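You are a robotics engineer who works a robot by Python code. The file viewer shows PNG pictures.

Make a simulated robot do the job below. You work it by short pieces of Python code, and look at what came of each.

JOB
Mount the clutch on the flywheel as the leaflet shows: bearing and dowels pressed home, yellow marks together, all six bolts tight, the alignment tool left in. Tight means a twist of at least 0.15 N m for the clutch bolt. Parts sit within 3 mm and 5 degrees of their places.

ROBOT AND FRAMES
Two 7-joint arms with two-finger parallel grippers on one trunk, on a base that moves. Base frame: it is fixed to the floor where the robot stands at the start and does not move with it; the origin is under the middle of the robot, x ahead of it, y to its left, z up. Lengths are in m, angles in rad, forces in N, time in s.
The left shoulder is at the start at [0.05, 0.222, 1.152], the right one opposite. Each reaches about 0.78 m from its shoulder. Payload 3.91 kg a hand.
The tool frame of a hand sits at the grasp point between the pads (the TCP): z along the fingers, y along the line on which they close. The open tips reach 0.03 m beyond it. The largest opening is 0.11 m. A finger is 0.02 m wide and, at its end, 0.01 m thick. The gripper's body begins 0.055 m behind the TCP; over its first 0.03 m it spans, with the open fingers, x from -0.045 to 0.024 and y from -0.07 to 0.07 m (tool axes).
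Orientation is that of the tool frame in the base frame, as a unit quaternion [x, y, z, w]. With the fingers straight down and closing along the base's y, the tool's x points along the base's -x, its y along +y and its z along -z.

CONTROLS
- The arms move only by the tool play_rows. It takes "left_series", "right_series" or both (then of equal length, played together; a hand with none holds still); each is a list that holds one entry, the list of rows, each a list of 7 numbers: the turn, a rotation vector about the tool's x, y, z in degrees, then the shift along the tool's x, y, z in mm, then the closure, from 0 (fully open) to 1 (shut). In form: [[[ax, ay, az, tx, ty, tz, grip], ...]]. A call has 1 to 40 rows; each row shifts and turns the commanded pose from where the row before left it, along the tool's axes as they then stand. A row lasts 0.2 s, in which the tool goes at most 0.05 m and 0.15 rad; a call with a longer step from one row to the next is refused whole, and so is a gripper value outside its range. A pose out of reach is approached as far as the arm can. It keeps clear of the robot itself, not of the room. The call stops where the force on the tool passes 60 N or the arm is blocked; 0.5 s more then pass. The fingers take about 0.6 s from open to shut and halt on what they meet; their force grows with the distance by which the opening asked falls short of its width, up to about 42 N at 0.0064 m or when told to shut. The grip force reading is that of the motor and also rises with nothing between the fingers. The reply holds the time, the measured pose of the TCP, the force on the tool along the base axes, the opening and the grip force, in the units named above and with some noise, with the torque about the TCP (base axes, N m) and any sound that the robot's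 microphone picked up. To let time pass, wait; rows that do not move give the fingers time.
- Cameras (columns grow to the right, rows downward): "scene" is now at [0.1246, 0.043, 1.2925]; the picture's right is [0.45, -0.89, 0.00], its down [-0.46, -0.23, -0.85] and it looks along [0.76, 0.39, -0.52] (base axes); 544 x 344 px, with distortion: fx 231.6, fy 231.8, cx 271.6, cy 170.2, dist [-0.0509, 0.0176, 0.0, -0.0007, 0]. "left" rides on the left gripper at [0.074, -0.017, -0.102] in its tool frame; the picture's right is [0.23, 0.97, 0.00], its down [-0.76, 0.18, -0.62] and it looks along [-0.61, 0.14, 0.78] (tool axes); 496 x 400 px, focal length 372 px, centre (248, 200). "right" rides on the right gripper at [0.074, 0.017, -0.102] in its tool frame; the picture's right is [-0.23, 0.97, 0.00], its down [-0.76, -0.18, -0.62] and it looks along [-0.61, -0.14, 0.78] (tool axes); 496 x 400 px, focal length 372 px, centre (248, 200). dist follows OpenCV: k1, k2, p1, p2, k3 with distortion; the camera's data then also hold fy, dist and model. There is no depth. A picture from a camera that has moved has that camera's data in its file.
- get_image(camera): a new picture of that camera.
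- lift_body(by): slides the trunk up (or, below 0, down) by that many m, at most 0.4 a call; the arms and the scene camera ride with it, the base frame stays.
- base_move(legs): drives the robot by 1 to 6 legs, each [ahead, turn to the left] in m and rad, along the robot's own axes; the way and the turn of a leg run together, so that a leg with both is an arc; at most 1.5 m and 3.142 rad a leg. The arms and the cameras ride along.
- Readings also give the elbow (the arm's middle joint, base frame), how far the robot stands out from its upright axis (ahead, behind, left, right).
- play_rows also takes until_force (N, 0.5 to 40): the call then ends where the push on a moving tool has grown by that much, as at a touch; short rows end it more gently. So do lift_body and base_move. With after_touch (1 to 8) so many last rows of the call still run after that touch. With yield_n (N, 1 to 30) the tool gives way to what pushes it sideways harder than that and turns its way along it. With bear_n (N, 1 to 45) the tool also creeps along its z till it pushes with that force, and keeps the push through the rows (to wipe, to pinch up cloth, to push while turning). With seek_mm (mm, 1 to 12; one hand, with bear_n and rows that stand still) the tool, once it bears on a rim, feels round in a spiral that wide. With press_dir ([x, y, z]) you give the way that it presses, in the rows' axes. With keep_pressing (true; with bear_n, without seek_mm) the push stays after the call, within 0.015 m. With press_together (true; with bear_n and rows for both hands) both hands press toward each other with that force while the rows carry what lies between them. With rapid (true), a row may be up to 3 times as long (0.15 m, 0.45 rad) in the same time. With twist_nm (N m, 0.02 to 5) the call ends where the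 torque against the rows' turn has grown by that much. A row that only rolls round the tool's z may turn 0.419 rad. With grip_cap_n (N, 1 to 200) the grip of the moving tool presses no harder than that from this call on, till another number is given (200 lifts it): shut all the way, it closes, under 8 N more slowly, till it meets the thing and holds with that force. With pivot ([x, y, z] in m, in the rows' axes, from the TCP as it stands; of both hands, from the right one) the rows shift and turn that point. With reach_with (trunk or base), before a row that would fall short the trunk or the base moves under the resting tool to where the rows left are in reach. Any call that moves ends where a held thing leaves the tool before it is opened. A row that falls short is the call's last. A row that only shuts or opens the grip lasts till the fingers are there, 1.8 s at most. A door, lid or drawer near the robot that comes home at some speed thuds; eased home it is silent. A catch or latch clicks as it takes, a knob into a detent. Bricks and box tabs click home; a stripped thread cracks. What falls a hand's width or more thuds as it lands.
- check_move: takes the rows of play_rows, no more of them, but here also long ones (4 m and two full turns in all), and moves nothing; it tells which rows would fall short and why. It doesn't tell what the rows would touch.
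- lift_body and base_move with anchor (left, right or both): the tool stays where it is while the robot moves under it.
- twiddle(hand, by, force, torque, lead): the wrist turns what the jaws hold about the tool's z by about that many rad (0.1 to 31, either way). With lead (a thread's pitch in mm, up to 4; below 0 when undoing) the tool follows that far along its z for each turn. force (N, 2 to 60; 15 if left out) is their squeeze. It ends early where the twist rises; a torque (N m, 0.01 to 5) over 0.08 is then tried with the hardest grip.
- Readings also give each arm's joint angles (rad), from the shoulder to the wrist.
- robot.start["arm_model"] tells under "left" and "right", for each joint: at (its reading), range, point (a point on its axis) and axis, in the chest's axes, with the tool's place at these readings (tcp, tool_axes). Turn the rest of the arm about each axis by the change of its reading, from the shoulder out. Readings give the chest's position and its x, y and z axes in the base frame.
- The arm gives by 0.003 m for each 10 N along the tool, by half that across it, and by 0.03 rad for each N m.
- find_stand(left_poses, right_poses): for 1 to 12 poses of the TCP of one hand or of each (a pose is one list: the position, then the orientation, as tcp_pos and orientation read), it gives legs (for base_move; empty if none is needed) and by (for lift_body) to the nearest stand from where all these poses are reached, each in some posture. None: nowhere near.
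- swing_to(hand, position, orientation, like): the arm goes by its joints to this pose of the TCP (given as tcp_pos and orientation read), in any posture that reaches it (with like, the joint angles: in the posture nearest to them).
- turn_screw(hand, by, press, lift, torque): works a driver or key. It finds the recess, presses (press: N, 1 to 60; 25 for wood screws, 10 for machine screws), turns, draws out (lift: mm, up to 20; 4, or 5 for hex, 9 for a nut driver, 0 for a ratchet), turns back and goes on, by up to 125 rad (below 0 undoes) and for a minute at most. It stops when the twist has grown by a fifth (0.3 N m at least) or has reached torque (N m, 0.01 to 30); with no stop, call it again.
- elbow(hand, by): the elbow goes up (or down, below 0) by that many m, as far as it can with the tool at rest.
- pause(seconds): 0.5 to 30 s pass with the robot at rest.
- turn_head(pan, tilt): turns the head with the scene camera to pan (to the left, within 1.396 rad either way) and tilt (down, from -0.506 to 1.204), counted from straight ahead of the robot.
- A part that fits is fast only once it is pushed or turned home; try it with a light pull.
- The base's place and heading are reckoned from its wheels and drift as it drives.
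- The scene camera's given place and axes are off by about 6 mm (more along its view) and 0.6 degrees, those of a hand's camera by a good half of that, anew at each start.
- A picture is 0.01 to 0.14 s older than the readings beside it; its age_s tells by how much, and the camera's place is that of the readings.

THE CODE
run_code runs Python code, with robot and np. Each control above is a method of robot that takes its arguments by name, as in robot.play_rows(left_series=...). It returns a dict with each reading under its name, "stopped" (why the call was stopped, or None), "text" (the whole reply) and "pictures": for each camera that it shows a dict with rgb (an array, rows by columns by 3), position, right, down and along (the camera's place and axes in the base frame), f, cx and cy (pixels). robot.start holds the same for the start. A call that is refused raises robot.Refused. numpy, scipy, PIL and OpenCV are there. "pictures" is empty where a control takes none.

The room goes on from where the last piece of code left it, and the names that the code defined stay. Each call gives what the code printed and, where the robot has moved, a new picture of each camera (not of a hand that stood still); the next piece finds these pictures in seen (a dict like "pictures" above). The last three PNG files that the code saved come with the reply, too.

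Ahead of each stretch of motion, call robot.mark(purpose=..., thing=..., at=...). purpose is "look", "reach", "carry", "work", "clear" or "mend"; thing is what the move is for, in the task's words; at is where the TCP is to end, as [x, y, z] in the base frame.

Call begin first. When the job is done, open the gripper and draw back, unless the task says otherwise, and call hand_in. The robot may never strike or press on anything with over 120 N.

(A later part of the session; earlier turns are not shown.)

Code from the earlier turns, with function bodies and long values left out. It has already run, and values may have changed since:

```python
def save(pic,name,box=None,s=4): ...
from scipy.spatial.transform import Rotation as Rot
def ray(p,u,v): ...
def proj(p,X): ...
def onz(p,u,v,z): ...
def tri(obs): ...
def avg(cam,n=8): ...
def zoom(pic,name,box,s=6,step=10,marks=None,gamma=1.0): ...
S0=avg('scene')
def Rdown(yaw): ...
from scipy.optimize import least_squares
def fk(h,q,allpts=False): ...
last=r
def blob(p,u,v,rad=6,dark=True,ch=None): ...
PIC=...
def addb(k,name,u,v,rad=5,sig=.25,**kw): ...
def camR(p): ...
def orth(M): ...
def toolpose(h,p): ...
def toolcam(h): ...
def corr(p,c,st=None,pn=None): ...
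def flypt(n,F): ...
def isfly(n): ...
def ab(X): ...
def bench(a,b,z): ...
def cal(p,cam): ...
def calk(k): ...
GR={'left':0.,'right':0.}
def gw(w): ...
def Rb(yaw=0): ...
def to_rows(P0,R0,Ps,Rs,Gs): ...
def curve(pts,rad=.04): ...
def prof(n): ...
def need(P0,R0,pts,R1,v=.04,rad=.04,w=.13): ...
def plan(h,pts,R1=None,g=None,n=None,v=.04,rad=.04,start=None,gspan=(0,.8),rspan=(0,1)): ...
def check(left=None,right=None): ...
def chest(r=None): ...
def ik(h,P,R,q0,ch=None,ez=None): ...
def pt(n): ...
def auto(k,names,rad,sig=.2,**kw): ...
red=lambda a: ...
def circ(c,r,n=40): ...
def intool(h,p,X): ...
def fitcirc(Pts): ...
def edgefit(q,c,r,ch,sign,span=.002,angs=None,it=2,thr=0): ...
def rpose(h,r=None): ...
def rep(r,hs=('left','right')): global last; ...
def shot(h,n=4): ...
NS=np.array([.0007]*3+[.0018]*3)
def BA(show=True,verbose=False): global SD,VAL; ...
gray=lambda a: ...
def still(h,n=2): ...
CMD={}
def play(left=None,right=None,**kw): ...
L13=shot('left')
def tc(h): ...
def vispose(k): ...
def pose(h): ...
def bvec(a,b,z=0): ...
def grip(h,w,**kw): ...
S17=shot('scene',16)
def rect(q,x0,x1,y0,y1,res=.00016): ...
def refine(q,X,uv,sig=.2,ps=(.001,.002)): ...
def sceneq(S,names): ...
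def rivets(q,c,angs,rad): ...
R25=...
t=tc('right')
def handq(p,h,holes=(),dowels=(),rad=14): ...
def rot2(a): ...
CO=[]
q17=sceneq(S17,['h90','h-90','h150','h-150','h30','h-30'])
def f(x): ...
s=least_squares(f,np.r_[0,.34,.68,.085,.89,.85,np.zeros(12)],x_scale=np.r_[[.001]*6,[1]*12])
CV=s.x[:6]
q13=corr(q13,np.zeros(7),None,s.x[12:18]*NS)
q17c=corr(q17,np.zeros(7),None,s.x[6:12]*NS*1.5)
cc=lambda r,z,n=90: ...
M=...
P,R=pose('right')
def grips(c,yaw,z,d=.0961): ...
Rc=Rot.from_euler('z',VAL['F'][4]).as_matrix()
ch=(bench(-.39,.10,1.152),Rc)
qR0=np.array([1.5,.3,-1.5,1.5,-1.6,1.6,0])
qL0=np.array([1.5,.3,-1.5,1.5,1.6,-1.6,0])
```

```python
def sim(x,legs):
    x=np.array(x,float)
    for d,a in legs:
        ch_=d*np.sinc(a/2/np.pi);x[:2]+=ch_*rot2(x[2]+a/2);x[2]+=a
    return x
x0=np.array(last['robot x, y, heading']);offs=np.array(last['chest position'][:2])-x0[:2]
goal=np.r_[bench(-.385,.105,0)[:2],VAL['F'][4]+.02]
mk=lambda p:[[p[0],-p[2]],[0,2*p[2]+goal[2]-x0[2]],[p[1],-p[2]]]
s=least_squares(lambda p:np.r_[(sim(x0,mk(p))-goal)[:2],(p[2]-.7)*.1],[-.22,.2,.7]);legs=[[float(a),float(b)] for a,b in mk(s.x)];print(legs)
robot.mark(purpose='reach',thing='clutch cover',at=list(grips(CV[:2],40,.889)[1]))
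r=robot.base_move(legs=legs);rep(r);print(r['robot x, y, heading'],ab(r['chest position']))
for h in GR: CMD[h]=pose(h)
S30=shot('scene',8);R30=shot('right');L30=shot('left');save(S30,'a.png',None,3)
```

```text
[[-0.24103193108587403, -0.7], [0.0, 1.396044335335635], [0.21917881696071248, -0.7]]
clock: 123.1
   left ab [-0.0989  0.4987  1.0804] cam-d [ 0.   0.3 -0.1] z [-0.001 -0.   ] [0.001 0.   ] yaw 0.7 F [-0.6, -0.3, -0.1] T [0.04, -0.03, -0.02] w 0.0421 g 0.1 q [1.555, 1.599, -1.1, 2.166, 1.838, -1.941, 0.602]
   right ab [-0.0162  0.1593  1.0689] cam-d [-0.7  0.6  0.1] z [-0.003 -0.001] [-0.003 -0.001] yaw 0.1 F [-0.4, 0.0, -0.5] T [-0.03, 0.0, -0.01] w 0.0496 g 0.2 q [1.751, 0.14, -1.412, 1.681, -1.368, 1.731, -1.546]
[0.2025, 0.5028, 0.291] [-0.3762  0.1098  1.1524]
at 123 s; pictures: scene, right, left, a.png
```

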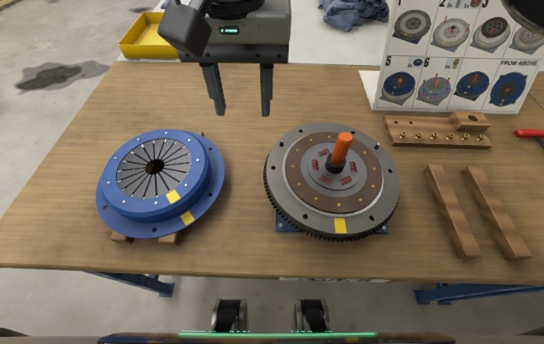

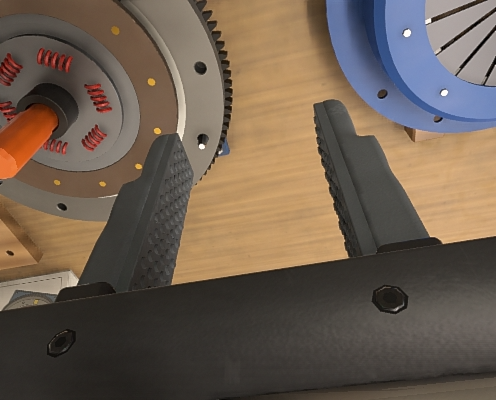

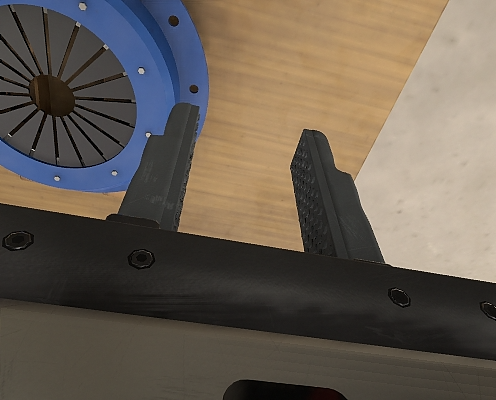

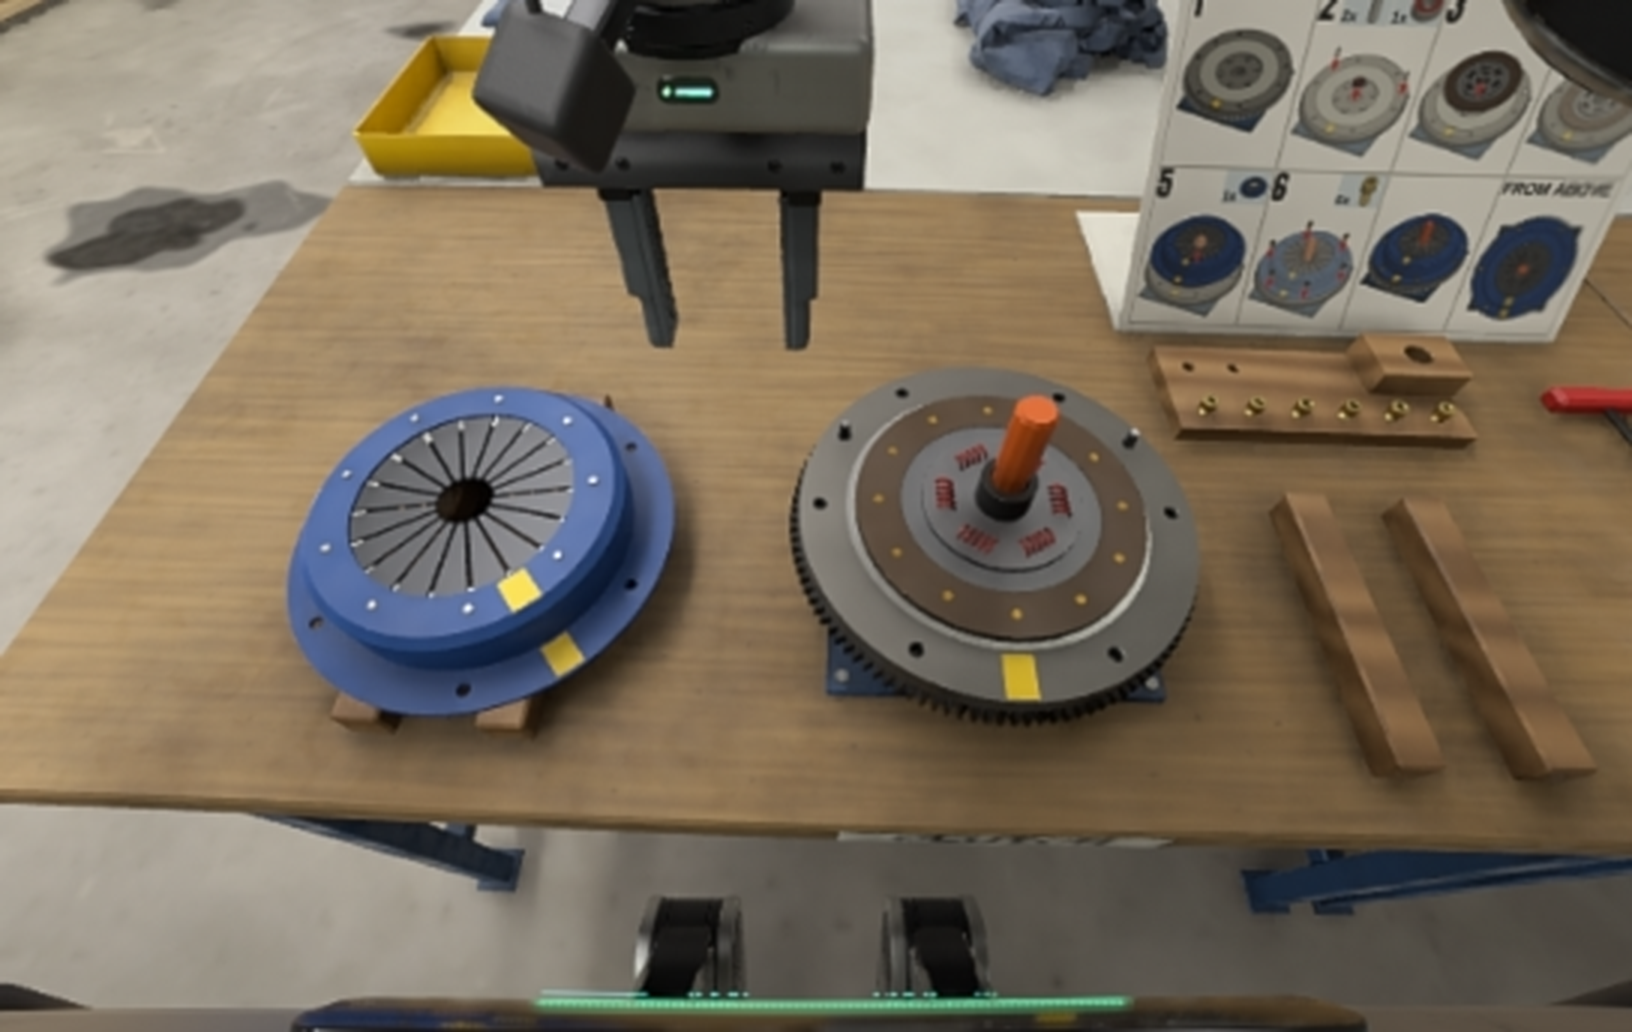

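```python
PIC.update(S30=(S30,'scene',3),R30=(R30,'right',3));REF=3
auto('S30',['h30','h90','h150','h-150','h-90'],5);auto('R30',['h90','h-30'],12,sig=.3);addb('R30','toph60',202,146,6,sig=.3,dark=False,ch=lambda a:a[...,2])
BA(['F','st2','cscene','cright','cleft','nS30','nR30']);zf=VAL['F'][2]
RB=VAL['F'][3]
def covpt(x,k,a):
    rr,z=(.0848,.040) if k=='r' else (RB,0.)
    v=Rot.from_rotvec([x[4],x[5],0]).apply(np.r_[rr*rot2(x[3]+np.radians(a)),z]);return bench(*(np.array(x[:3])+v))
def covfit(x0,views,tilt=1e-4,zs=1.):
    # views: (q, rivet angles, hole angles, window, pose sigma factor)
    CO=[]
    for i,(q,ra,ha,rad,ps) in enumerate(views):
        for k,aa in(('r',ra),('h',ha)):
            for a in aa:
                uv=proj(q,covpt(x0,k,a));kw=dict(dark=False,ch=lambda a:a[...,0]) if k=='r' else dict(ch=lambda a:a[...,2])
                try:
                    u1=blob(q,*uv,rad+2,**kw)[0];u1=blob(q,*u1,rad+(k=='h')*rad//3,**kw)[0];CO.append((i,k,a,np.array(u1)))
                except Exception as ex: print('miss',i,k,a)
    def f(x):
        qq=[corr(v[0],np.zeros(7),None,x[6+6*i:12+6*i]*NS*v[4]) for i,v in enumerate(views)]
        return np.r_[np.concatenate([(proj(qq[i],covpt(x,k,a))-uv)/(.12 if 'dist' in qq[i] else .3)/(1+(k=='h')) for i,k,a,uv in CO]),x[6:],x[4:6]/tilt,(x[2]-x0[2])/zs]
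    s=least_squares(f,np.r_[x0,np.zeros(6*len(views))],x_scale=np.r_[[.001]*6,[1]*6*len(views)],loss='soft_l1',f_scale=2)
    e=s.fun[:2*len(CO)].reshape(-1,2);print('cover',s.x[:3],'yaw %.2f'%np.degrees(s.x[3]),'tilt',np.degrees(s.x[4:6]).round(2),'cost %.1f'%s.cost,[(c[:3],ee.round(1)) for c,ee in zip(CO,e) if np.abs(ee).max()>3.5])
    return s.x[:6],[corr(v[0],np.zeros(7),None,s.x[6+6*i:12+6*i]*NS*v[4]) for i,v in enumerate(views)]
CX,qq=covfit([CV[0],CV[1],CV[5],CV[2],0,0],[(calk('S30'),range(-160,161,40),[150,-150,90],4,.4),(calk('R30'),[-120,-80],[-90],7,.4),(cal(L30,'left'),[80,0,-40],[90],7,1)])
```

```text
S30 h30 300.2 130.6 d 0.1 0.0 area 7
S30 h90 272.8 167.3 d -0.1 0.1 area 10
S30 h150 305.0 216.0 d -0.0 0.1 area 16
S30 h-150 371.3 217.7 d -0.1 0.3 area 14
S30 h-90 389.7 170.6 d 0.1 0.3 area 9
R30 h90 200.1 67.6 d 0.9 0.7 area 114
R30 h-30 62.0 206.3 d 0.6 0.1 area 44
R30 toph60 201.38 146.11 22.3
cost 17.971002675297143
cleft [-0.0006  0.0033 -0.0088 -0.0035  0.0053  0.0016 -0.0002] [0.4 0.5 0.7 2.3 2.4 1.3 2.5] 
cright [ 0.0001 -0.0002  0.0071 -0.001  -0.0011 -0.0018  0.0001] [0.3 0.4 0.7 1.9 1.8 1.2 2.2] 
cscene [-0.002  -0.0036 -0.001  -0.0002  0.0067 -0.002  -0.0012] [1.  1.1 1.7 1.9 1.8 1.6 2.6] 
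st2 [ 0.0001  0.0003 -0.0019] [0.9 0.9 2.1] 
nR30 [-0.0002 -0.0001  0.0001 -0.0005  0.0001 -0.0001] [0.6 0.6 0.6 1.6 1.6 1.6] 
nS30 [ 0.0002  0.0001 -0.0001  0.0002 -0.0003  0.0001] [0.6 0.6 0.6 1.5 1.4 1.5] 
F [0.5942 0.4949 0.8806 0.1167 0.2601] [0.9 0.8 0.6 0.3 2.2] 
cover [-0.01    0.3488  0.8533] yaw 40.06 tilt [0. 0.] cost 4.4 []
at 123 s; pictures: none, as the robot has not moved
```

```python
def plan2(lp,rp,RL,RR,g=None,v=.04,rad=.04,**kw):
    n=max(need(*pose('left'),lp,RL,v,rad,.11),need(*pose('right'),rp,RR,v,rad,.11))
    return dict(left=plan('left',lp,RL,g,n,rad=rad,**kw),right=plan('right',rp,RR,g,n,rad=rad,**kw))
l,r_,R=grips(CX[:2],np.degrees(CX[3]),.94,.103)
robot.mark(purpose='reach',thing='clutch cover',at=list(grips(CX[:2],40,.887)[1]))
pp=plan2([l+[0,0,.04],l],[r_+[0,0,.04],r_],R,R,0.,rspan=(0,.9));check(**pp)
r=play(**pp);S31=shot('scene');R31=shot('right');L31=shot('left');zoom(S31,'a.png',(40,40,280,260),5)
```

```text
every row is in reach
clock: 126.7 | left joints allow a turn about the tool's z of: [2.269, -3.665] | right joints allow a turn about the tool's z of: [3.142, -2.618]
   left ab [-0.0279  0.4507  0.941 ] cam-d [-0.1 -0.1 -0.2] z [-0.001  0.002] [-0.001  0.002] yaw -79.8 F [-0.1, 0.1, 0.3] T [-0.02, 0.01, 0.0] w 0.1099 g 0.0 q [1.232, 1.349, -1.271, 2.093, 1.491, -1.583, -0.689]
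   right ab [0.0072 0.246  0.9393] cam-d [ 0.3 -0.5  0.4] z [-0.    -0.004] [-0.001 -0.005] yaw -80.1 F [-0.8, 0.5, -0.3] T [-0.03, 0.0, -0.03] w 0.1096 g 0.1 q [1.583, -0.154, -1.665, 1.325, -1.534, 1.484, -0.239]
   meas-cmd [0.1 0.5 1. ] [2.5 0.7 2.9]
   meas-cmd [-0.7 -1.4 -0.7] [-4.   0.2 -3. ]
at 127 s; pictures: scene, right, left, a.png
```

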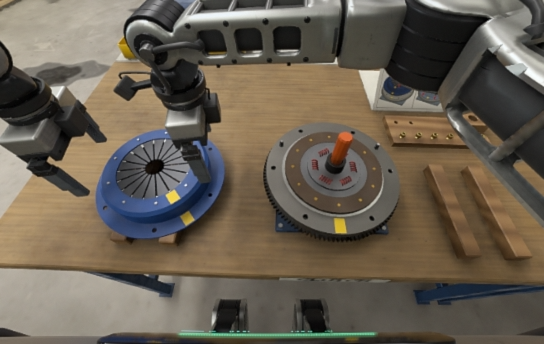

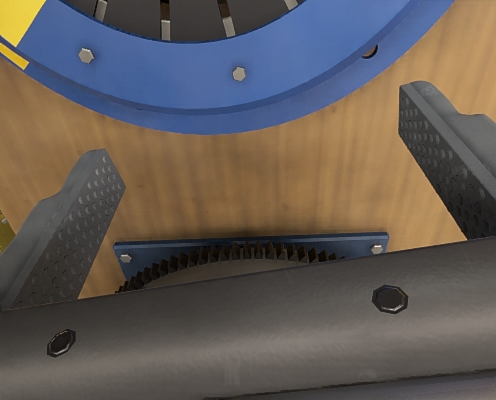

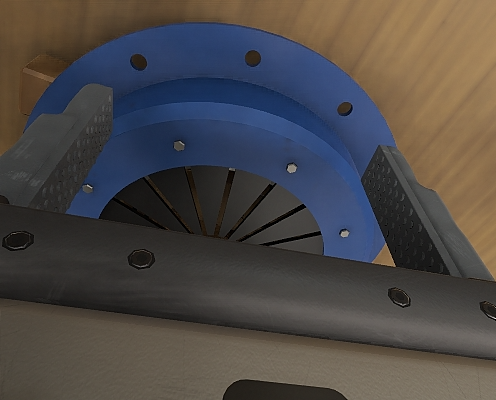

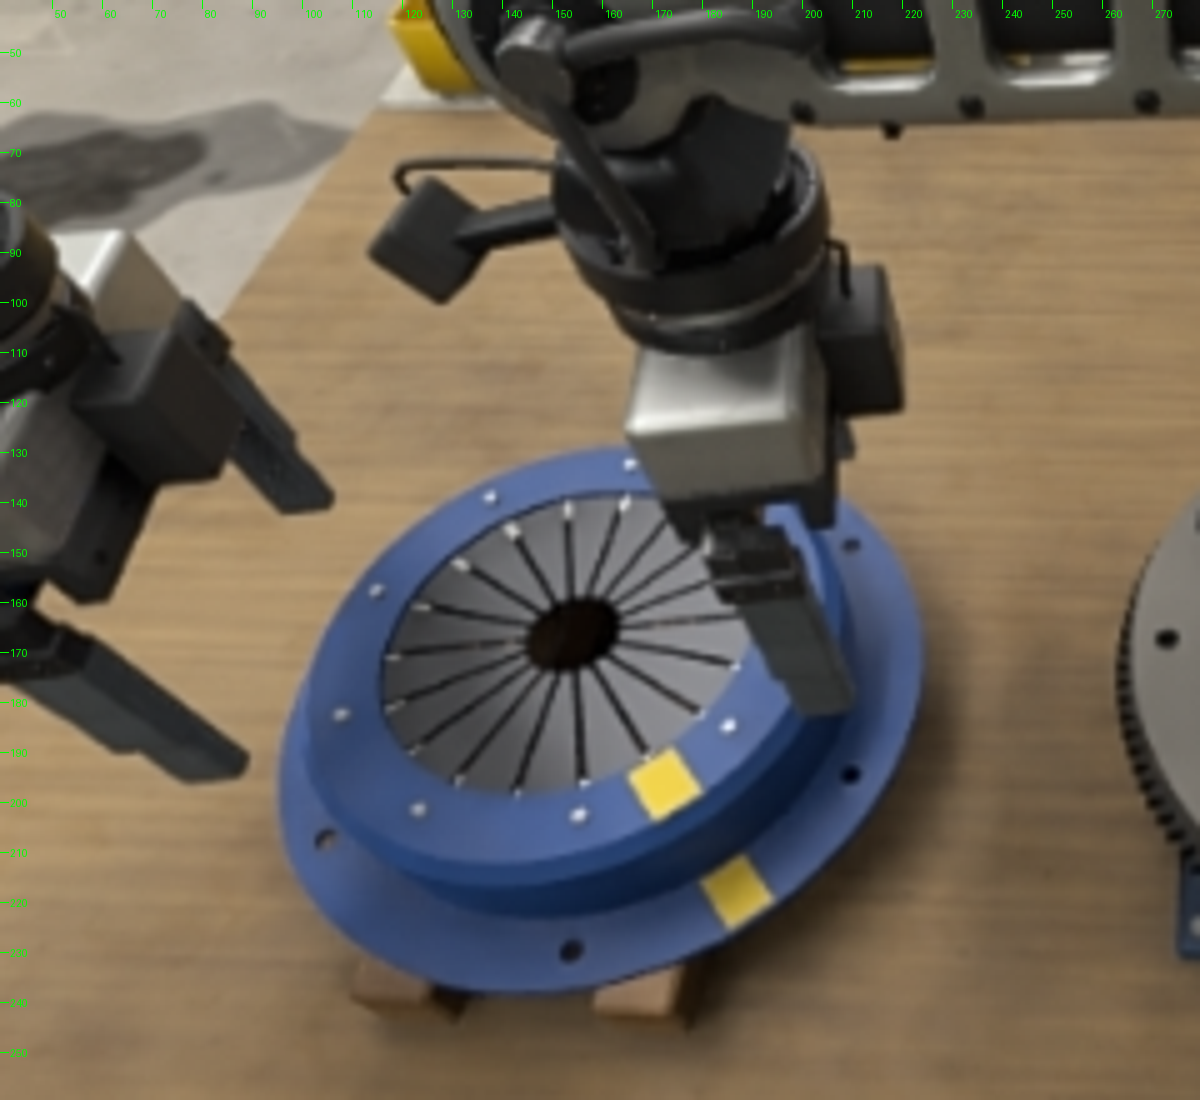

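```python
q31=sceneq(S31,['h30','h90','h150','h-150','h-90'])
CX,qq=covfit(CX,[(q31,[-160,160,120,80,40,0],[150,-150],4,.4),(cal(R31,'right'),[-160,-120],[],10,1),(cal(L31,'left'),[80,40,0],[90,60,30],10,1)])
l,r_,R=grips(CX[:2],np.degrees(CX[3]),CX[2]+.035,.0995);l2,r2,_=grips(CX[:2],np.degrees(CX[3]),CX[2]+.045,.103)
r=play(**plan2([l2,l],[r2,r_],R,R,v=.014));L32=shot('left');R32=shot('right')
def rigid(path,yaws,start=None):
    # rows for both hands that move them as one body: path = shifts of the middle, yaws in deg
    st=start or {h:pose(h) for h in GR};M=(st['left'][0]+st['right'][0])/2;out={}
    for h in GR:
        P0,R0=st[h];Z=[Rot.from_euler('z',y,degrees=True) for y in yaws]
        out[h]=to_rows(P0,R0,[M+d+z.apply(P0-M) for d,z in zip(path,Z)],[z*R0 for z in Z],[GR[h]]*len(Z))
    return out
D=bvec(-CX[0],-CX[1]);up=np.array([0,0,.15])
check(**rigid([up*.5,up]+[up+D*x for x in (.25,.5,.75,1)]+[D+[0,0,.03]],[0,0,-10,-20,-30,-40,-40]))
```

```text
scene refine [ 0.0571  0.2672  0.0719 -0.1339 -0.069   0.4397] 0.05114829456762822
cover [-0.0101  0.3495  0.8524] yaw 39.97 tilt [ 0. -0.] cost 54.1 [((1, 'r', -160), array([-1.1,  5. ])), ((1, 'r', -120), array([ 1.2, -4.2])), ((2, 'r', 80), array([-6.4,  8.5]))]
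clock: 128.3 | left joints allow a turn about the tool's z of: [2.269, -3.665] | right joints allow a turn about the tool's z of: [3.316, -2.618]
   left ab [-0.027   0.4475  0.8868] cam-d [ 0.4  0.3 -0.2] z [-0.001 -0.006] [ 0.    -0.005] yaw -80.2 F [-1.3, -0.4, 0.4] T [-0.01, -0.03, 0.01] w 0.1099 g 0.0 q [1.18, 1.328, -1.398, 2.061, 1.395, -1.429, -0.693]
   right ab [0.0083 0.2523 0.8894] cam-d [-0.1  0.2 -0.1] z [-0.003  0.003] [-0.005  0.002] yaw -80.1 F [0.2, -0.7, 0.4] T [0.01, 0.0, -0.01] w 0.1096 g 0.2 q [1.494, -0.182, -1.737, 1.269, -1.597, 1.401, -0.257]
   meas-cmd [0.4 0.6 0.3] [-3.2  1.2 -0.1]
   meas-cmd [ 0.4 -0.8  1.3] [-1.   3.7 -3.3]
every row is in reach
at 128 s; pictures: scene, right, left
```

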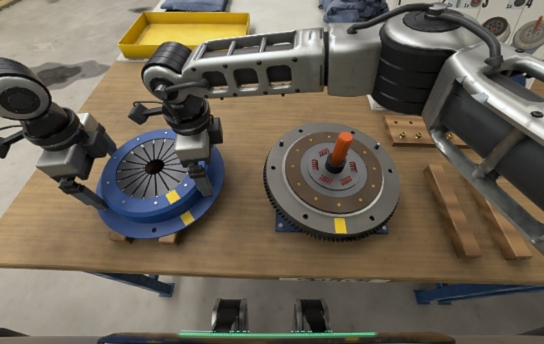

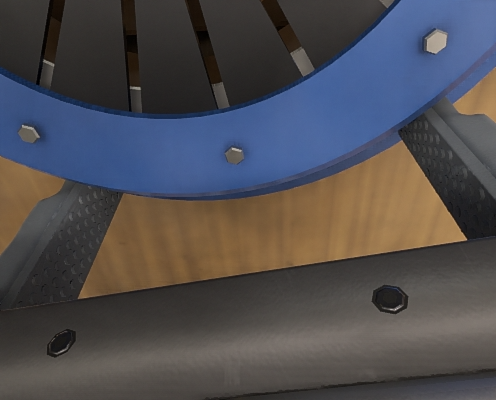

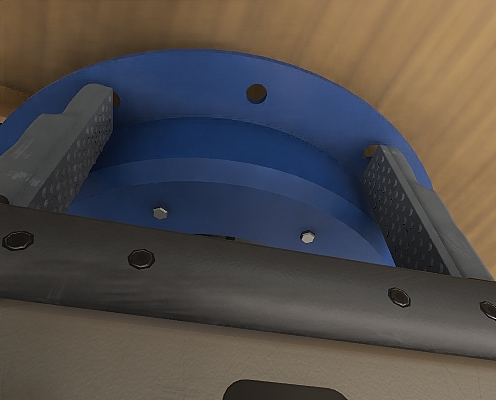

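```python
def piv():
    (Pl,_),(Pr,Rr)=pose('left'),pose('right');return [float(x) for x in Rr.inv().apply((Pl-Pr)/2)]
robot.mark(purpose='carry',thing='clutch cover',at=list(grips((0,0),0,.92)[1]))
r=play(left=still('left',8),right=still('right',8),press_together=True,bear_n=42,pivot=piv())
print(np.linalg.norm(pose('left')[0]-pose('right')[0]))
```

```text
clock: 130.1 | left_mean force: [-13.0, 28.12, 1.57] | right_mean force: [7.81, -33.97, 5.67] | left joints allow a turn about the tool's z of: [2.269, -3.665] | right joints allow a turn about the tool's z of: [3.316, -2.618]
   left ab [-0.0262  0.4457  0.8866] cam-d [-0.1  0.2 -0.5] z [-0.014  0.025] [-0.013  0.025] yaw -80.0 F [-18.0, 37.1, 1.9] T [0.18, -0.04, -0.48] w 0.1099 g 0.1 q [1.18, 1.302, -1.396, 2.061, 1.368, -1.463, -0.663]
   right ab [0.0073 0.2542 0.8885] cam-d [-0.3  0.5  0.5] z [ 0.008 -0.03 ] [ 0.007 -0.029] yaw -79.4 F [9.6, -43.9, 6.6] T [-0.15, 0.1, 0.59] w 0.1103 g 1.5 q [1.494, -0.216, -1.742, 1.223, -1.592, 1.431, -0.279]
0.1943402220479974
at 130 s; pictures: scene
```

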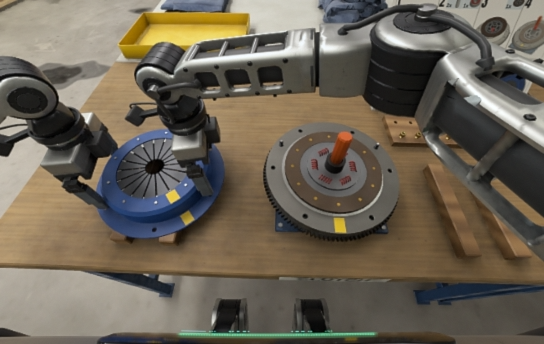

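```python
def both(path,yaws=None,hold=0,F=42,**kw):
    # rows that shift and turn the middle between the hands (base-frame shifts, yaw in deg)
    yaws=yaws if yaws is not None else [0]*len(path);out={}
    for h in GR:
        R0=pose(h)[1];Z=[Rot.from_euler('z',y,degrees=True) if np.isscalar(y) else Rot.from_rotvec(y) for y in yaws]
        out[h]=to_rows(np.zeros(3),R0,[np.array(p,float) for p in path],[z*R0 for z in Z],[GR[h]]*len(Z))+still(h,hold)
    return play(**out,press_together=True,bear_n=F,pivot=piv(),**kw)
L33=shot('left');R33=shot('right')
r=both([[0,0,.016*x] for x in prof(6)],hold=3)
L34=shot('left');R34=shot('right');S34=shot('scene')
rv=dict(dark=False,ch=lambda a:a[...,0]-a[...,2])
for a,b,uv in [(L33,L34,(160,213)),(L33,L34,(308,237)),(R33,R34,(234,155)),(R33,R34,(29,133))]:
    print(blob(a,*uv,20,**rv),blob(b,*uv,20,**rv))
```

```text
clock: 132.4 | left_mean force: [-15.03, 39.57, -15.7] | right_mean force: [14.68, -39.47, -16.41] | left joints allow a turn about the tool's z of: [2.269, -3.665] | right joints allow a turn about the tool's z of: [3.142, -2.618]
   left ab [-0.0245  0.447   0.8945] cam-d [ 0.1  0.6 -0.9] z [-0.027  0.028] [-0.027  0.028] yaw -79.2 F [-14.8, 37.7, -14.3] T [0.28, 0.14, -0.08] w 0.11 g 0.5 q [1.196, 1.297, -1.382, 2.065, 1.386, -1.503, -0.644]
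   right ab [0.0118 0.2557 0.8935] cam-d [-0.3 -0.6  0.7] z [ 0.021 -0.037] [ 0.02  -0.037] yaw -78.9 F [14.4, -37.7, -14.9] T [-0.27, -0.41, 0.78] w 0.1103 g 1.9 q [1.51, -0.222, -1.738, 1.223, -1.59, 1.447, -0.281]
((np.float64(159.8296271159374), np.float64(207.24703901841798)), np.float64(146.765625)) ((np.float64(162.43064607346764), np.float64(204.222442906388)), np.float64(145.046875))
((np.float64(309.3488373978467), np.float64(232.69418050330782)), np.float64(120.453125)) ((np.float64(309.48460267134374), np.float64(228.7038923367512)), np.float64(115.8125))
((np.float64(236.9136135857461), np.float64(162.09769726376075)), np.float64(245.546875)) ((np.float64(239.05552725632975), np.float64(157.98602528559022)), np.float64(233.890625))
((np.float64(32.561833597255216), np.float64(139.50495843230402)), np.float64(296.015625)) ((np.float64(34.93354838709678), np.float64(140.32047715053764)), np.float64(290.625))
at 132 s; pictures: scene, right, left
```

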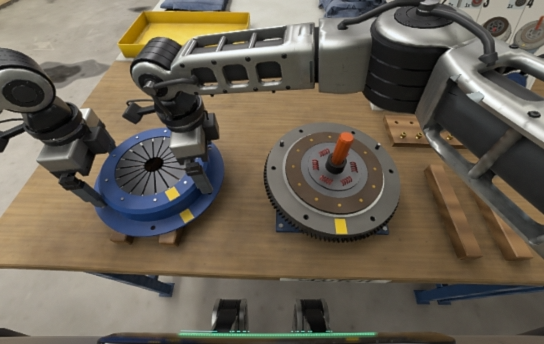

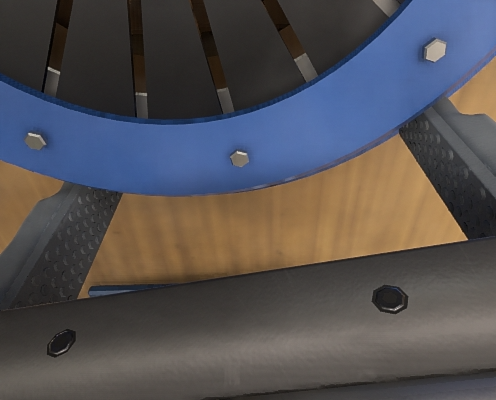

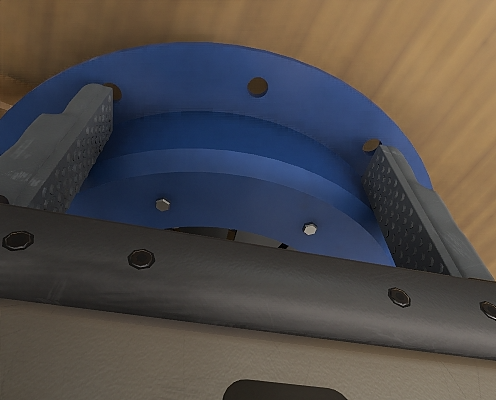

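```python
def covfit(x0,views,tilt=1e-4,zs=1.):
    CO=[]
    for i,(q,ra,ha,rad,ps) in enumerate(views):
        for k,aa in(('r',ra),('h',ha)):
            for a in aa:
                uv=proj(q,covpt(x0,k,a))
                if 'dist' in q: kw=dict(dark=False,ch=lambda a:a[...,0]) if k=='r' else dict(ch=lambda a:a[...,2])
                else: kw=dict(dark=False,ch=lambda a:a[...,0]-(.0 if k=='r' else 1)*a[...,2]-(.35*a[...,2] if k=='r' else 0))
                try:
                    u1=blob(q,*uv,int(rad*1.5),**kw)[0];u1=blob(q,*u1,rad+(k=='h')*rad//3,**kw)[0];CO.append((i,k,a,np.array(u1)))
                except Exception as ex: print('miss',i,k,a)
    def f(x):
        qq=[corr(v[0],np.zeros(7),None,x[6+6*i:12+6*i]*NS*v[4]) for i,v in enumerate(views)]
        return np.r_[np.concatenate([(proj(qq[i],covpt(x,k,a))-uv)/(.12*(1+(k=='h')) if 'dist' in qq[i] else .6) for i,k,a,uv in CO]),x[6:],x[4:6]/tilt,(x[2]-x0[2])/zs]
    s=least_squares(f,np.r_[x0,np.zeros(6*len(views))],x_scale=np.r_[[.001]*6,[1]*6*len(views)],loss='soft_l1',f_scale=2)
    e=s.fun[:2*len(CO)].reshape(-1,2);print('cover',s.x[:3],'yaw %.2f'%np.degrees(s.x[3]),'tilt',np.degrees(s.x[4:6]).round(2),'cost %.1f'%s.cost,[(c[:3],ee.round(1)) for c,ee in zip(CO,e) if np.abs(ee).max()>3.5])
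    return s.x[:6],[corr(v[0],np.zeros(7),None,s.x[6+6*i:12+6*i]*NS*v[4]) for i,v in enumerate(views)]
q34=sceneq(S34,['h30','h90','h150','h-150','h-90'])
CX2,qq=covfit(CX+[.003,.001,.005,.01,0,0],[(q34,[-160,160,120,80,40,0],[150],4,.2),(cal(R34,'right'),[-160,-120,-80],[],18,1),(cal(L34,'left'),[80,40],[60],14,1)],tilt=.1)
print(ab(last['chest position']),last['chest axes'])
zoom(S34,'a.png',(50,90,240,255),6)
```

```text
scene refine [ 0.4961  0.1432 -0.3772  0.4552 -0.2234 -0.0889] 0.040152560043145734
cover [-0.0063  0.3518  0.8554] yaw 40.44 tilt [0.98 1.36] cost 29.0 [((1, 'r', -120), array([-1. ,  3.9]))]
[-0.3751  0.1093  1.1512] [[0.958, 0.2867, -0.0018], [-0.2867, 0.958, -0.0012], [0.0014, 0.0016, 1.0]]
at 132 s; pictures: a.png
```

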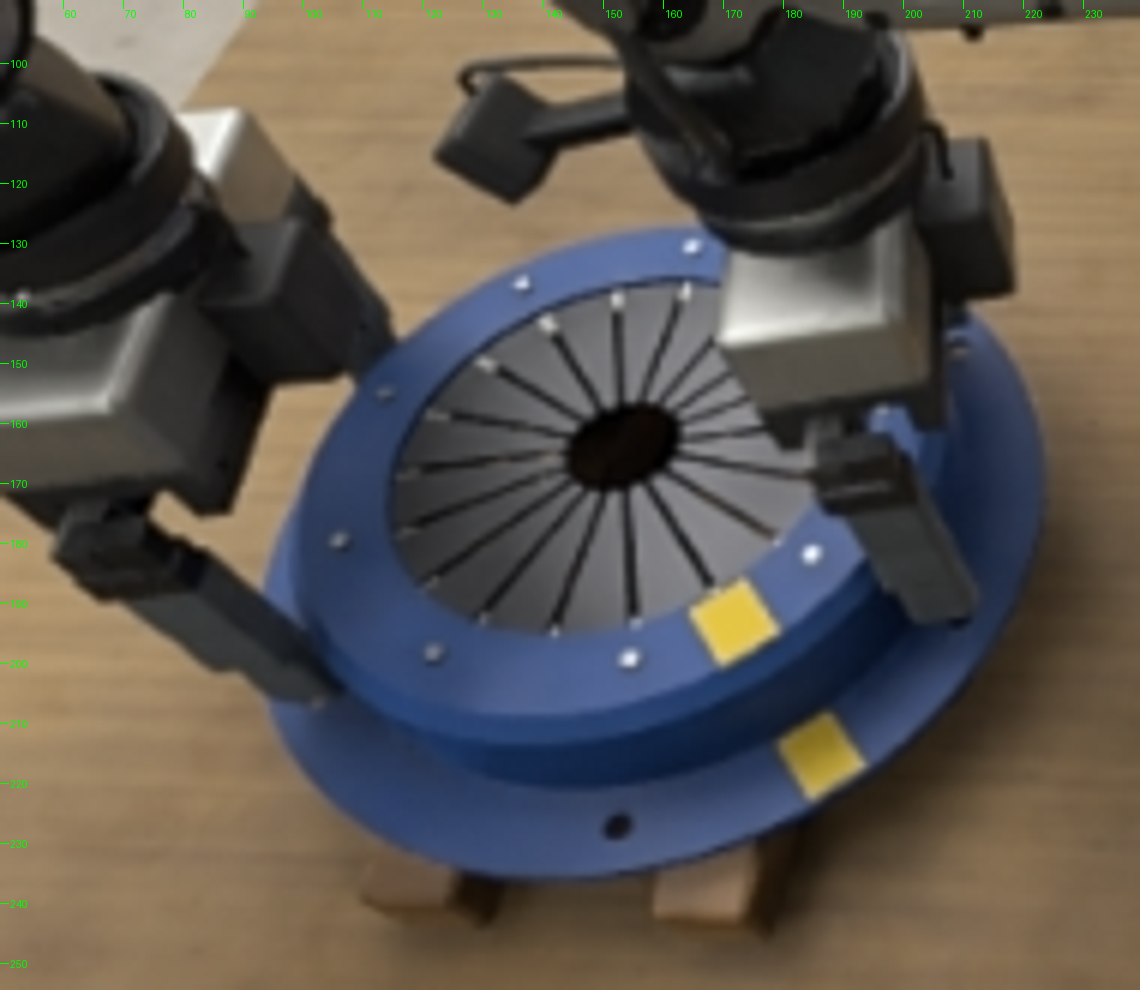

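```python
r=both([[0,0,.012*x] for x in prof(4)],hold=4,F=45)
L35=shot('left');R35=shot('right');S35=shot('scene')
for a,b,uv in [(L34,L35,(162,204)),(L34,L35,(309,229)),(L34,L35,(258,87)),(R34,R35,(239,158)),(R34,R35,(35,140))]:
    print(np.round(blob(a,*uv,20,**rv)[0],1),np.round(blob(b,*uv,20,**rv)[0],1))
q35=sceneq(S35,['h30','h90','h150','h-150','h-90'])
CX3,qq=covfit(CX2+[.0,.0,.006,.0,0,0],[(q35,[-160,160,120,80,40,0],[150],4,.2),(cal(R35,'right'),[-160,-120,-80],[],18,1),(cal(L35,'left'),[80,40],[60],14,1)],tilt=.1)
```

```text
clock: 134.2 | left_mean force: [-15.89, 42.3, -15.63] | right_mean force: [15.81, -42.35, -16.8] | left joints allow a turn about the tool's z of: [2.269, -3.491] | right joints allow a turn about the tool's z of: [3.142, -2.618]
   left ab [-0.0258  0.4456  0.9063] cam-d [-0.5 -0.2 -0.6] z [-0.031  0.029] [-0.031  0.028] yaw -79.1 F [-15.4, 43.1, -15.8] T [0.28, 0.3, -0.08] w 0.11 g 0.3 q [1.215, 1.3, -1.363, 2.073, 1.41, -1.536, -0.642]
   right ab [0.0117 0.2554 0.9046] cam-d [-0.3 -1.1  0.4] z [ 0.019 -0.045] [ 0.019 -0.046] yaw -78.9 F [15.7, -41.4, -16.5] T [-0.34, -0.32, 0.96] w 0.1103 g 2.2 q [1.529, -0.222, -1.723, 1.227, -1.576, 1.47, -0.283]
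[162.4 204.2] [162.5 204. ]
[309.5 228.7] [309.6 228.6]
[257.1  85.6] [257.2  85.3]
[239.1 158. ] [239.2 158. ]
[ 34.9 140.3] [ 34.9 140.8]
scene refine [ 0.458   0.1914 -0.3392  0.3918 -0.2353 -0.1122] 0.055298207610123065
cover [-0.0071  0.3514  0.8671] yaw 40.58 tilt [0.94 1.7 ] cost 28.3 [((1, 'r', -120), array([-1.2,  3.9])), ((2, 'r', 40), array([ 0.5, -3.6]))]
at 134 s; pictures: scene, right, left
```

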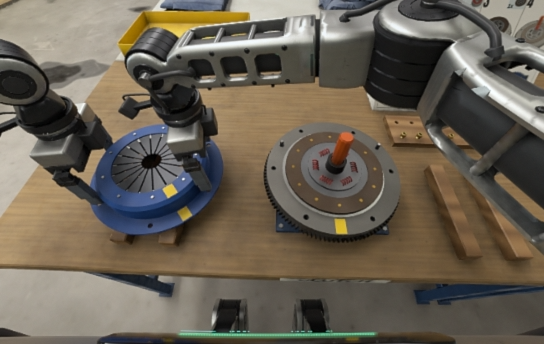

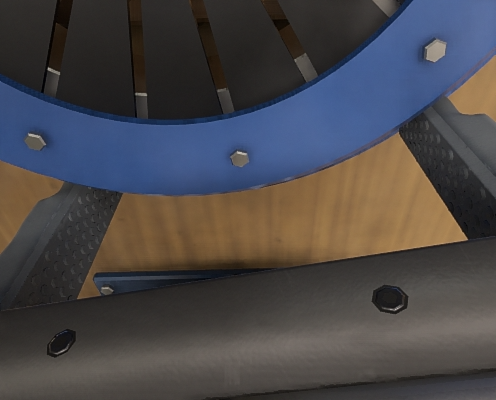

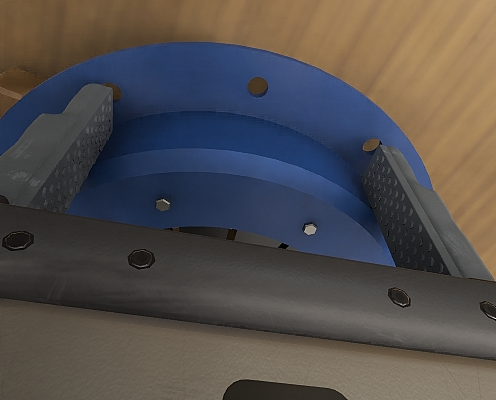

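```python
def covmove(X,goal):
    # shift of the hands' middle and turn that take the cover from pose X to the level pose at goal
    M=(pose('left')[0]+pose('right')[0])/2;Rt=Rot.from_euler('z',-X[3])*Rot.from_rotvec(bvec(X[4],X[5])).inv()
    return bench(*goal)-Rt.apply(bench(*X[:3])-M)-M,Rt
D,Rt=covmove(CX3,(0,0,1.005));print(D,np.degrees(Rt.as_rotvec()))
c,s=curve([np.zeros(3),[0,0,D[2]],D],.07);n=30;w=np.minimum(1,np.minimum(np.arange(n)+.5,n-np.arange(n)-.5)/6);tt=np.cumsum(w)/w.sum()
path=np.stack([np.interp(tt*s[-1],s,c[:,i]) for i in range(3)],1);rots=[Rt.as_rotvec()*x for x in tt]
check(**rigid(path,[-40.6*x for x in tt]))
r=both(path,rots,hold=2,F=45)
L36=shot('left');R36=shot('right');S36=shot('scene');zoom(S36,'a.png',(230,30,480,260),5)
```

```text
[ 0.0959 -0.3367  0.1379] [ -1.1165  -1.6353 -40.5728]
every row is in reach
clock: 141.0 | left_mean force: [3.27, 38.18, 1.59] | right_mean force: [-2.92, -38.17, -1.23] | left joints allow a turn about the tool's z of: [2.443, -2.269] | right joints allow a turn about the tool's z of: [2.618, -3.316]
   left ab [0.0041 0.0436 1.0621] cam-d [ 0.6 -0.  -0.8] z [ 0.048 -0.116] [ 0.048 -0.116] yaw -118.5 F [3.2, 39.5, 3.3] T [-3.79, 0.26, 0.2] w 0.1099 g 0.0 q [1.566, 0.052, -1.239, 1.595, 1.564, -1.777, -0.565]
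   right ab [-0.0475 -0.0396  1.0456] cam-d [0.1 0.8 0.6] z [0.002 0.086] [0.001 0.087] yaw -122.5 F [-3.8, -38.2, -2.4] T [4.24, -0.3, -1.0] w 0.1097 g 0.0 q [1.724, 0.925, -1.414, 2.264, -1.328, 1.637, 0.394]
at 141 s; pictures: scene, right, left, a.png
```

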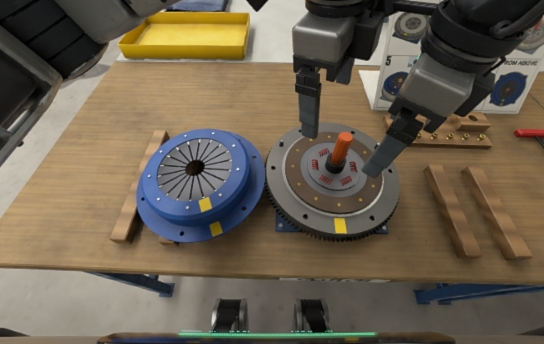

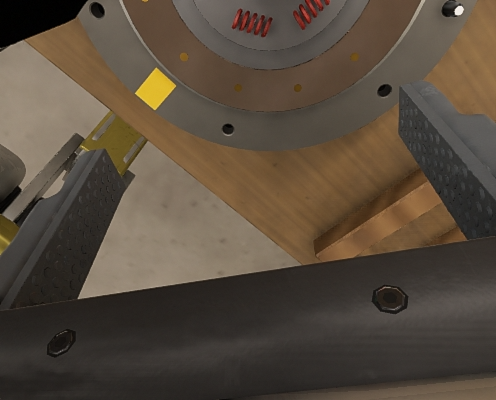

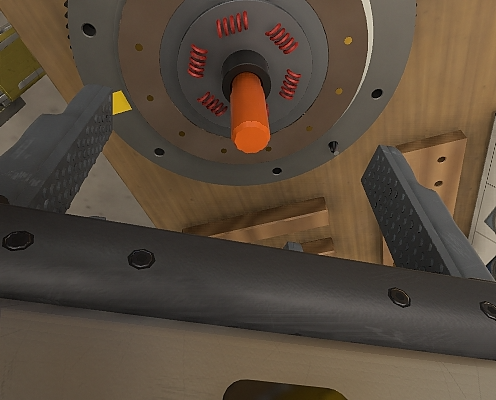

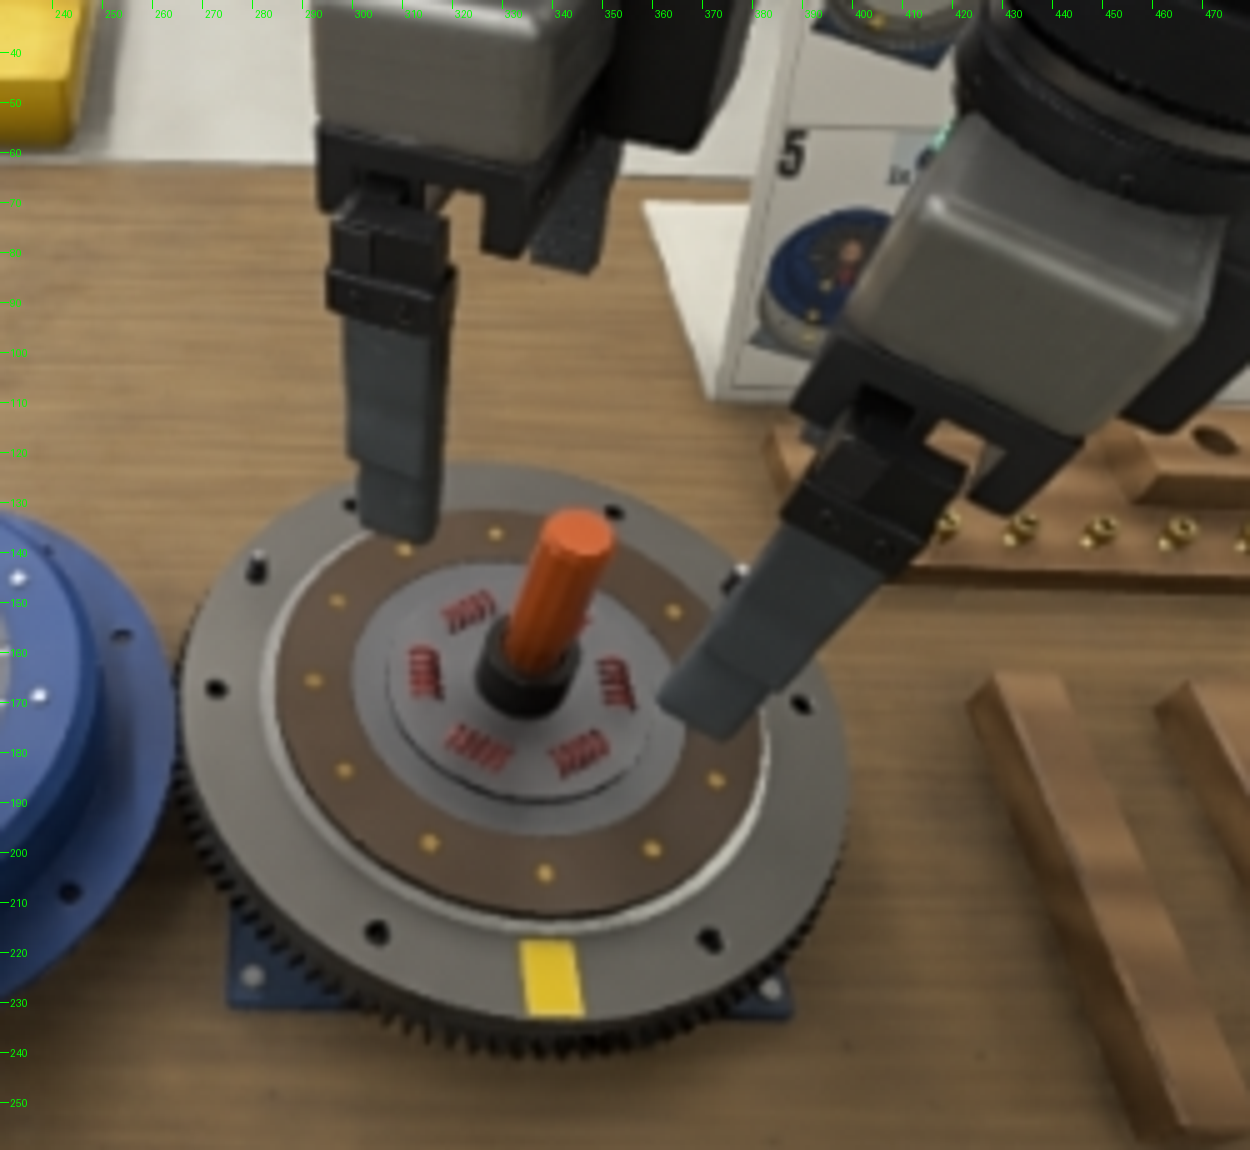

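```python
print(last['text'])
robot.mark(purpose='mend',thing='hands, which pressed on each other after the cover slipped out',at=list(pose('right')[0]+pose('right')[1].apply([-.05,0,0])))
r=play(left=[[0,0,0,x,0,0,0.] for x in (8,16,16,10)],right=[[0,0,0,-x,0,0,0.] for x in (8,14,12,6)])
for h in GR: CMD[h]=pose(h)
S37=shot('scene',10);L37=shot('left');R37=shot('right');zoom(S37,'a.png',(100,110,300,255),7,gamma=.8);zoom(S30,'b.png',(85,110,285,255),7,gamma=.8)
```

```text
clock: 141.0
left_tcp_pos: [0.5863, 0.538, 1.0629]
left_orientation: [0.785, 0.616, -0.017, 0.061]
left_ft_force: [3.2, 39.5, 3.3]
left_mean force: [3.27, 38.18, 1.59]
left_torque: [-3.79, 0.26, 0.2]
left_gripper_width: 0.1099
left_grasp_force: 0.0
left_joint angles: [1.566, 0.052, -1.239, 1.595, 1.564, -1.777, -0.565]
left_elbow: [0.4748, 0.8123, 1.1566]
right_tcp_pos: [0.5586, 0.4437, 1.045]
right_orientation: [0.807, 0.589, 0.026, -0.034]
right_ft_force: [-3.8, -38.2, -2.4]
right_mean force: [-2.92, -38.17, -1.23]
right_torque: [4.24, -0.3, -1.0]
right_gripper_width: 0.1097
right_grasp_force: 0.0
right_joint angles: [1.724, 0.925, -1.414, 2.264, -1.328, 1.637, 0.394]
right_elbow: [0.5631, 0.1424, 1.1859]
left joints allow a turn about the tool's z of: [2.443, -2.269]
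right joints allow a turn about the tool's z of: [2.618, -3.316]
trunk travel left (down, up): [-0.395, 0.088]
robot x, y, heading: [0.2027, 0.5028, 0.291]
stands out: [0.444, 0.293, 0.293, 0.51]
chest position: [0.2022, 0.5041, 1.1521]
chest axes: [[0.958, 0.2867, 0.0], [-0.2867, 0.958, 0.0], [0.0, 0.0, 1.0]]
head pan, tilt: [0.0, 0.981]
clock: 142.2 | left joints allow a turn about the tool's z of: [2.269, -3.665] | right joints allow a turn about the tool's z of: [2.618, -3.316]
   left ab [0.0231 0.0756 1.0594] cam-d [ 1.   0.3 -1.2] z [ 0.048 -0.017] [ 0.049 -0.018] yaw -120.6 F [-0.5, -0.4, -0.2] T [-0.01, -0.01, 0.0] w 0.1099 g 0.1 q [1.688, 0.126, -1.384, 1.587, 1.653, -1.735, -0.66]
   right ab [-0.0651 -0.0647  1.0457] cam-d [-0.5 -0.8  0.6] z [-0.012 -0.026] [-0.011 -0.025] yaw -120.2 F [0.2, 0.3, 0.5] T [0.0, -0.01, 0.0] w 0.1097 g 0.0 q [1.756, 0.956, -1.431, 2.3, -1.281, 1.738, 0.361]
   meas-cmd [ -5.  -11.6   2.4] [100.8  -1.8 -30.7]
   meas-cmd [3.9 8.4 3.5] [-112.1   12.    42.1]
at 142 s; pictures: scene, right, left, a.png, b.png
```

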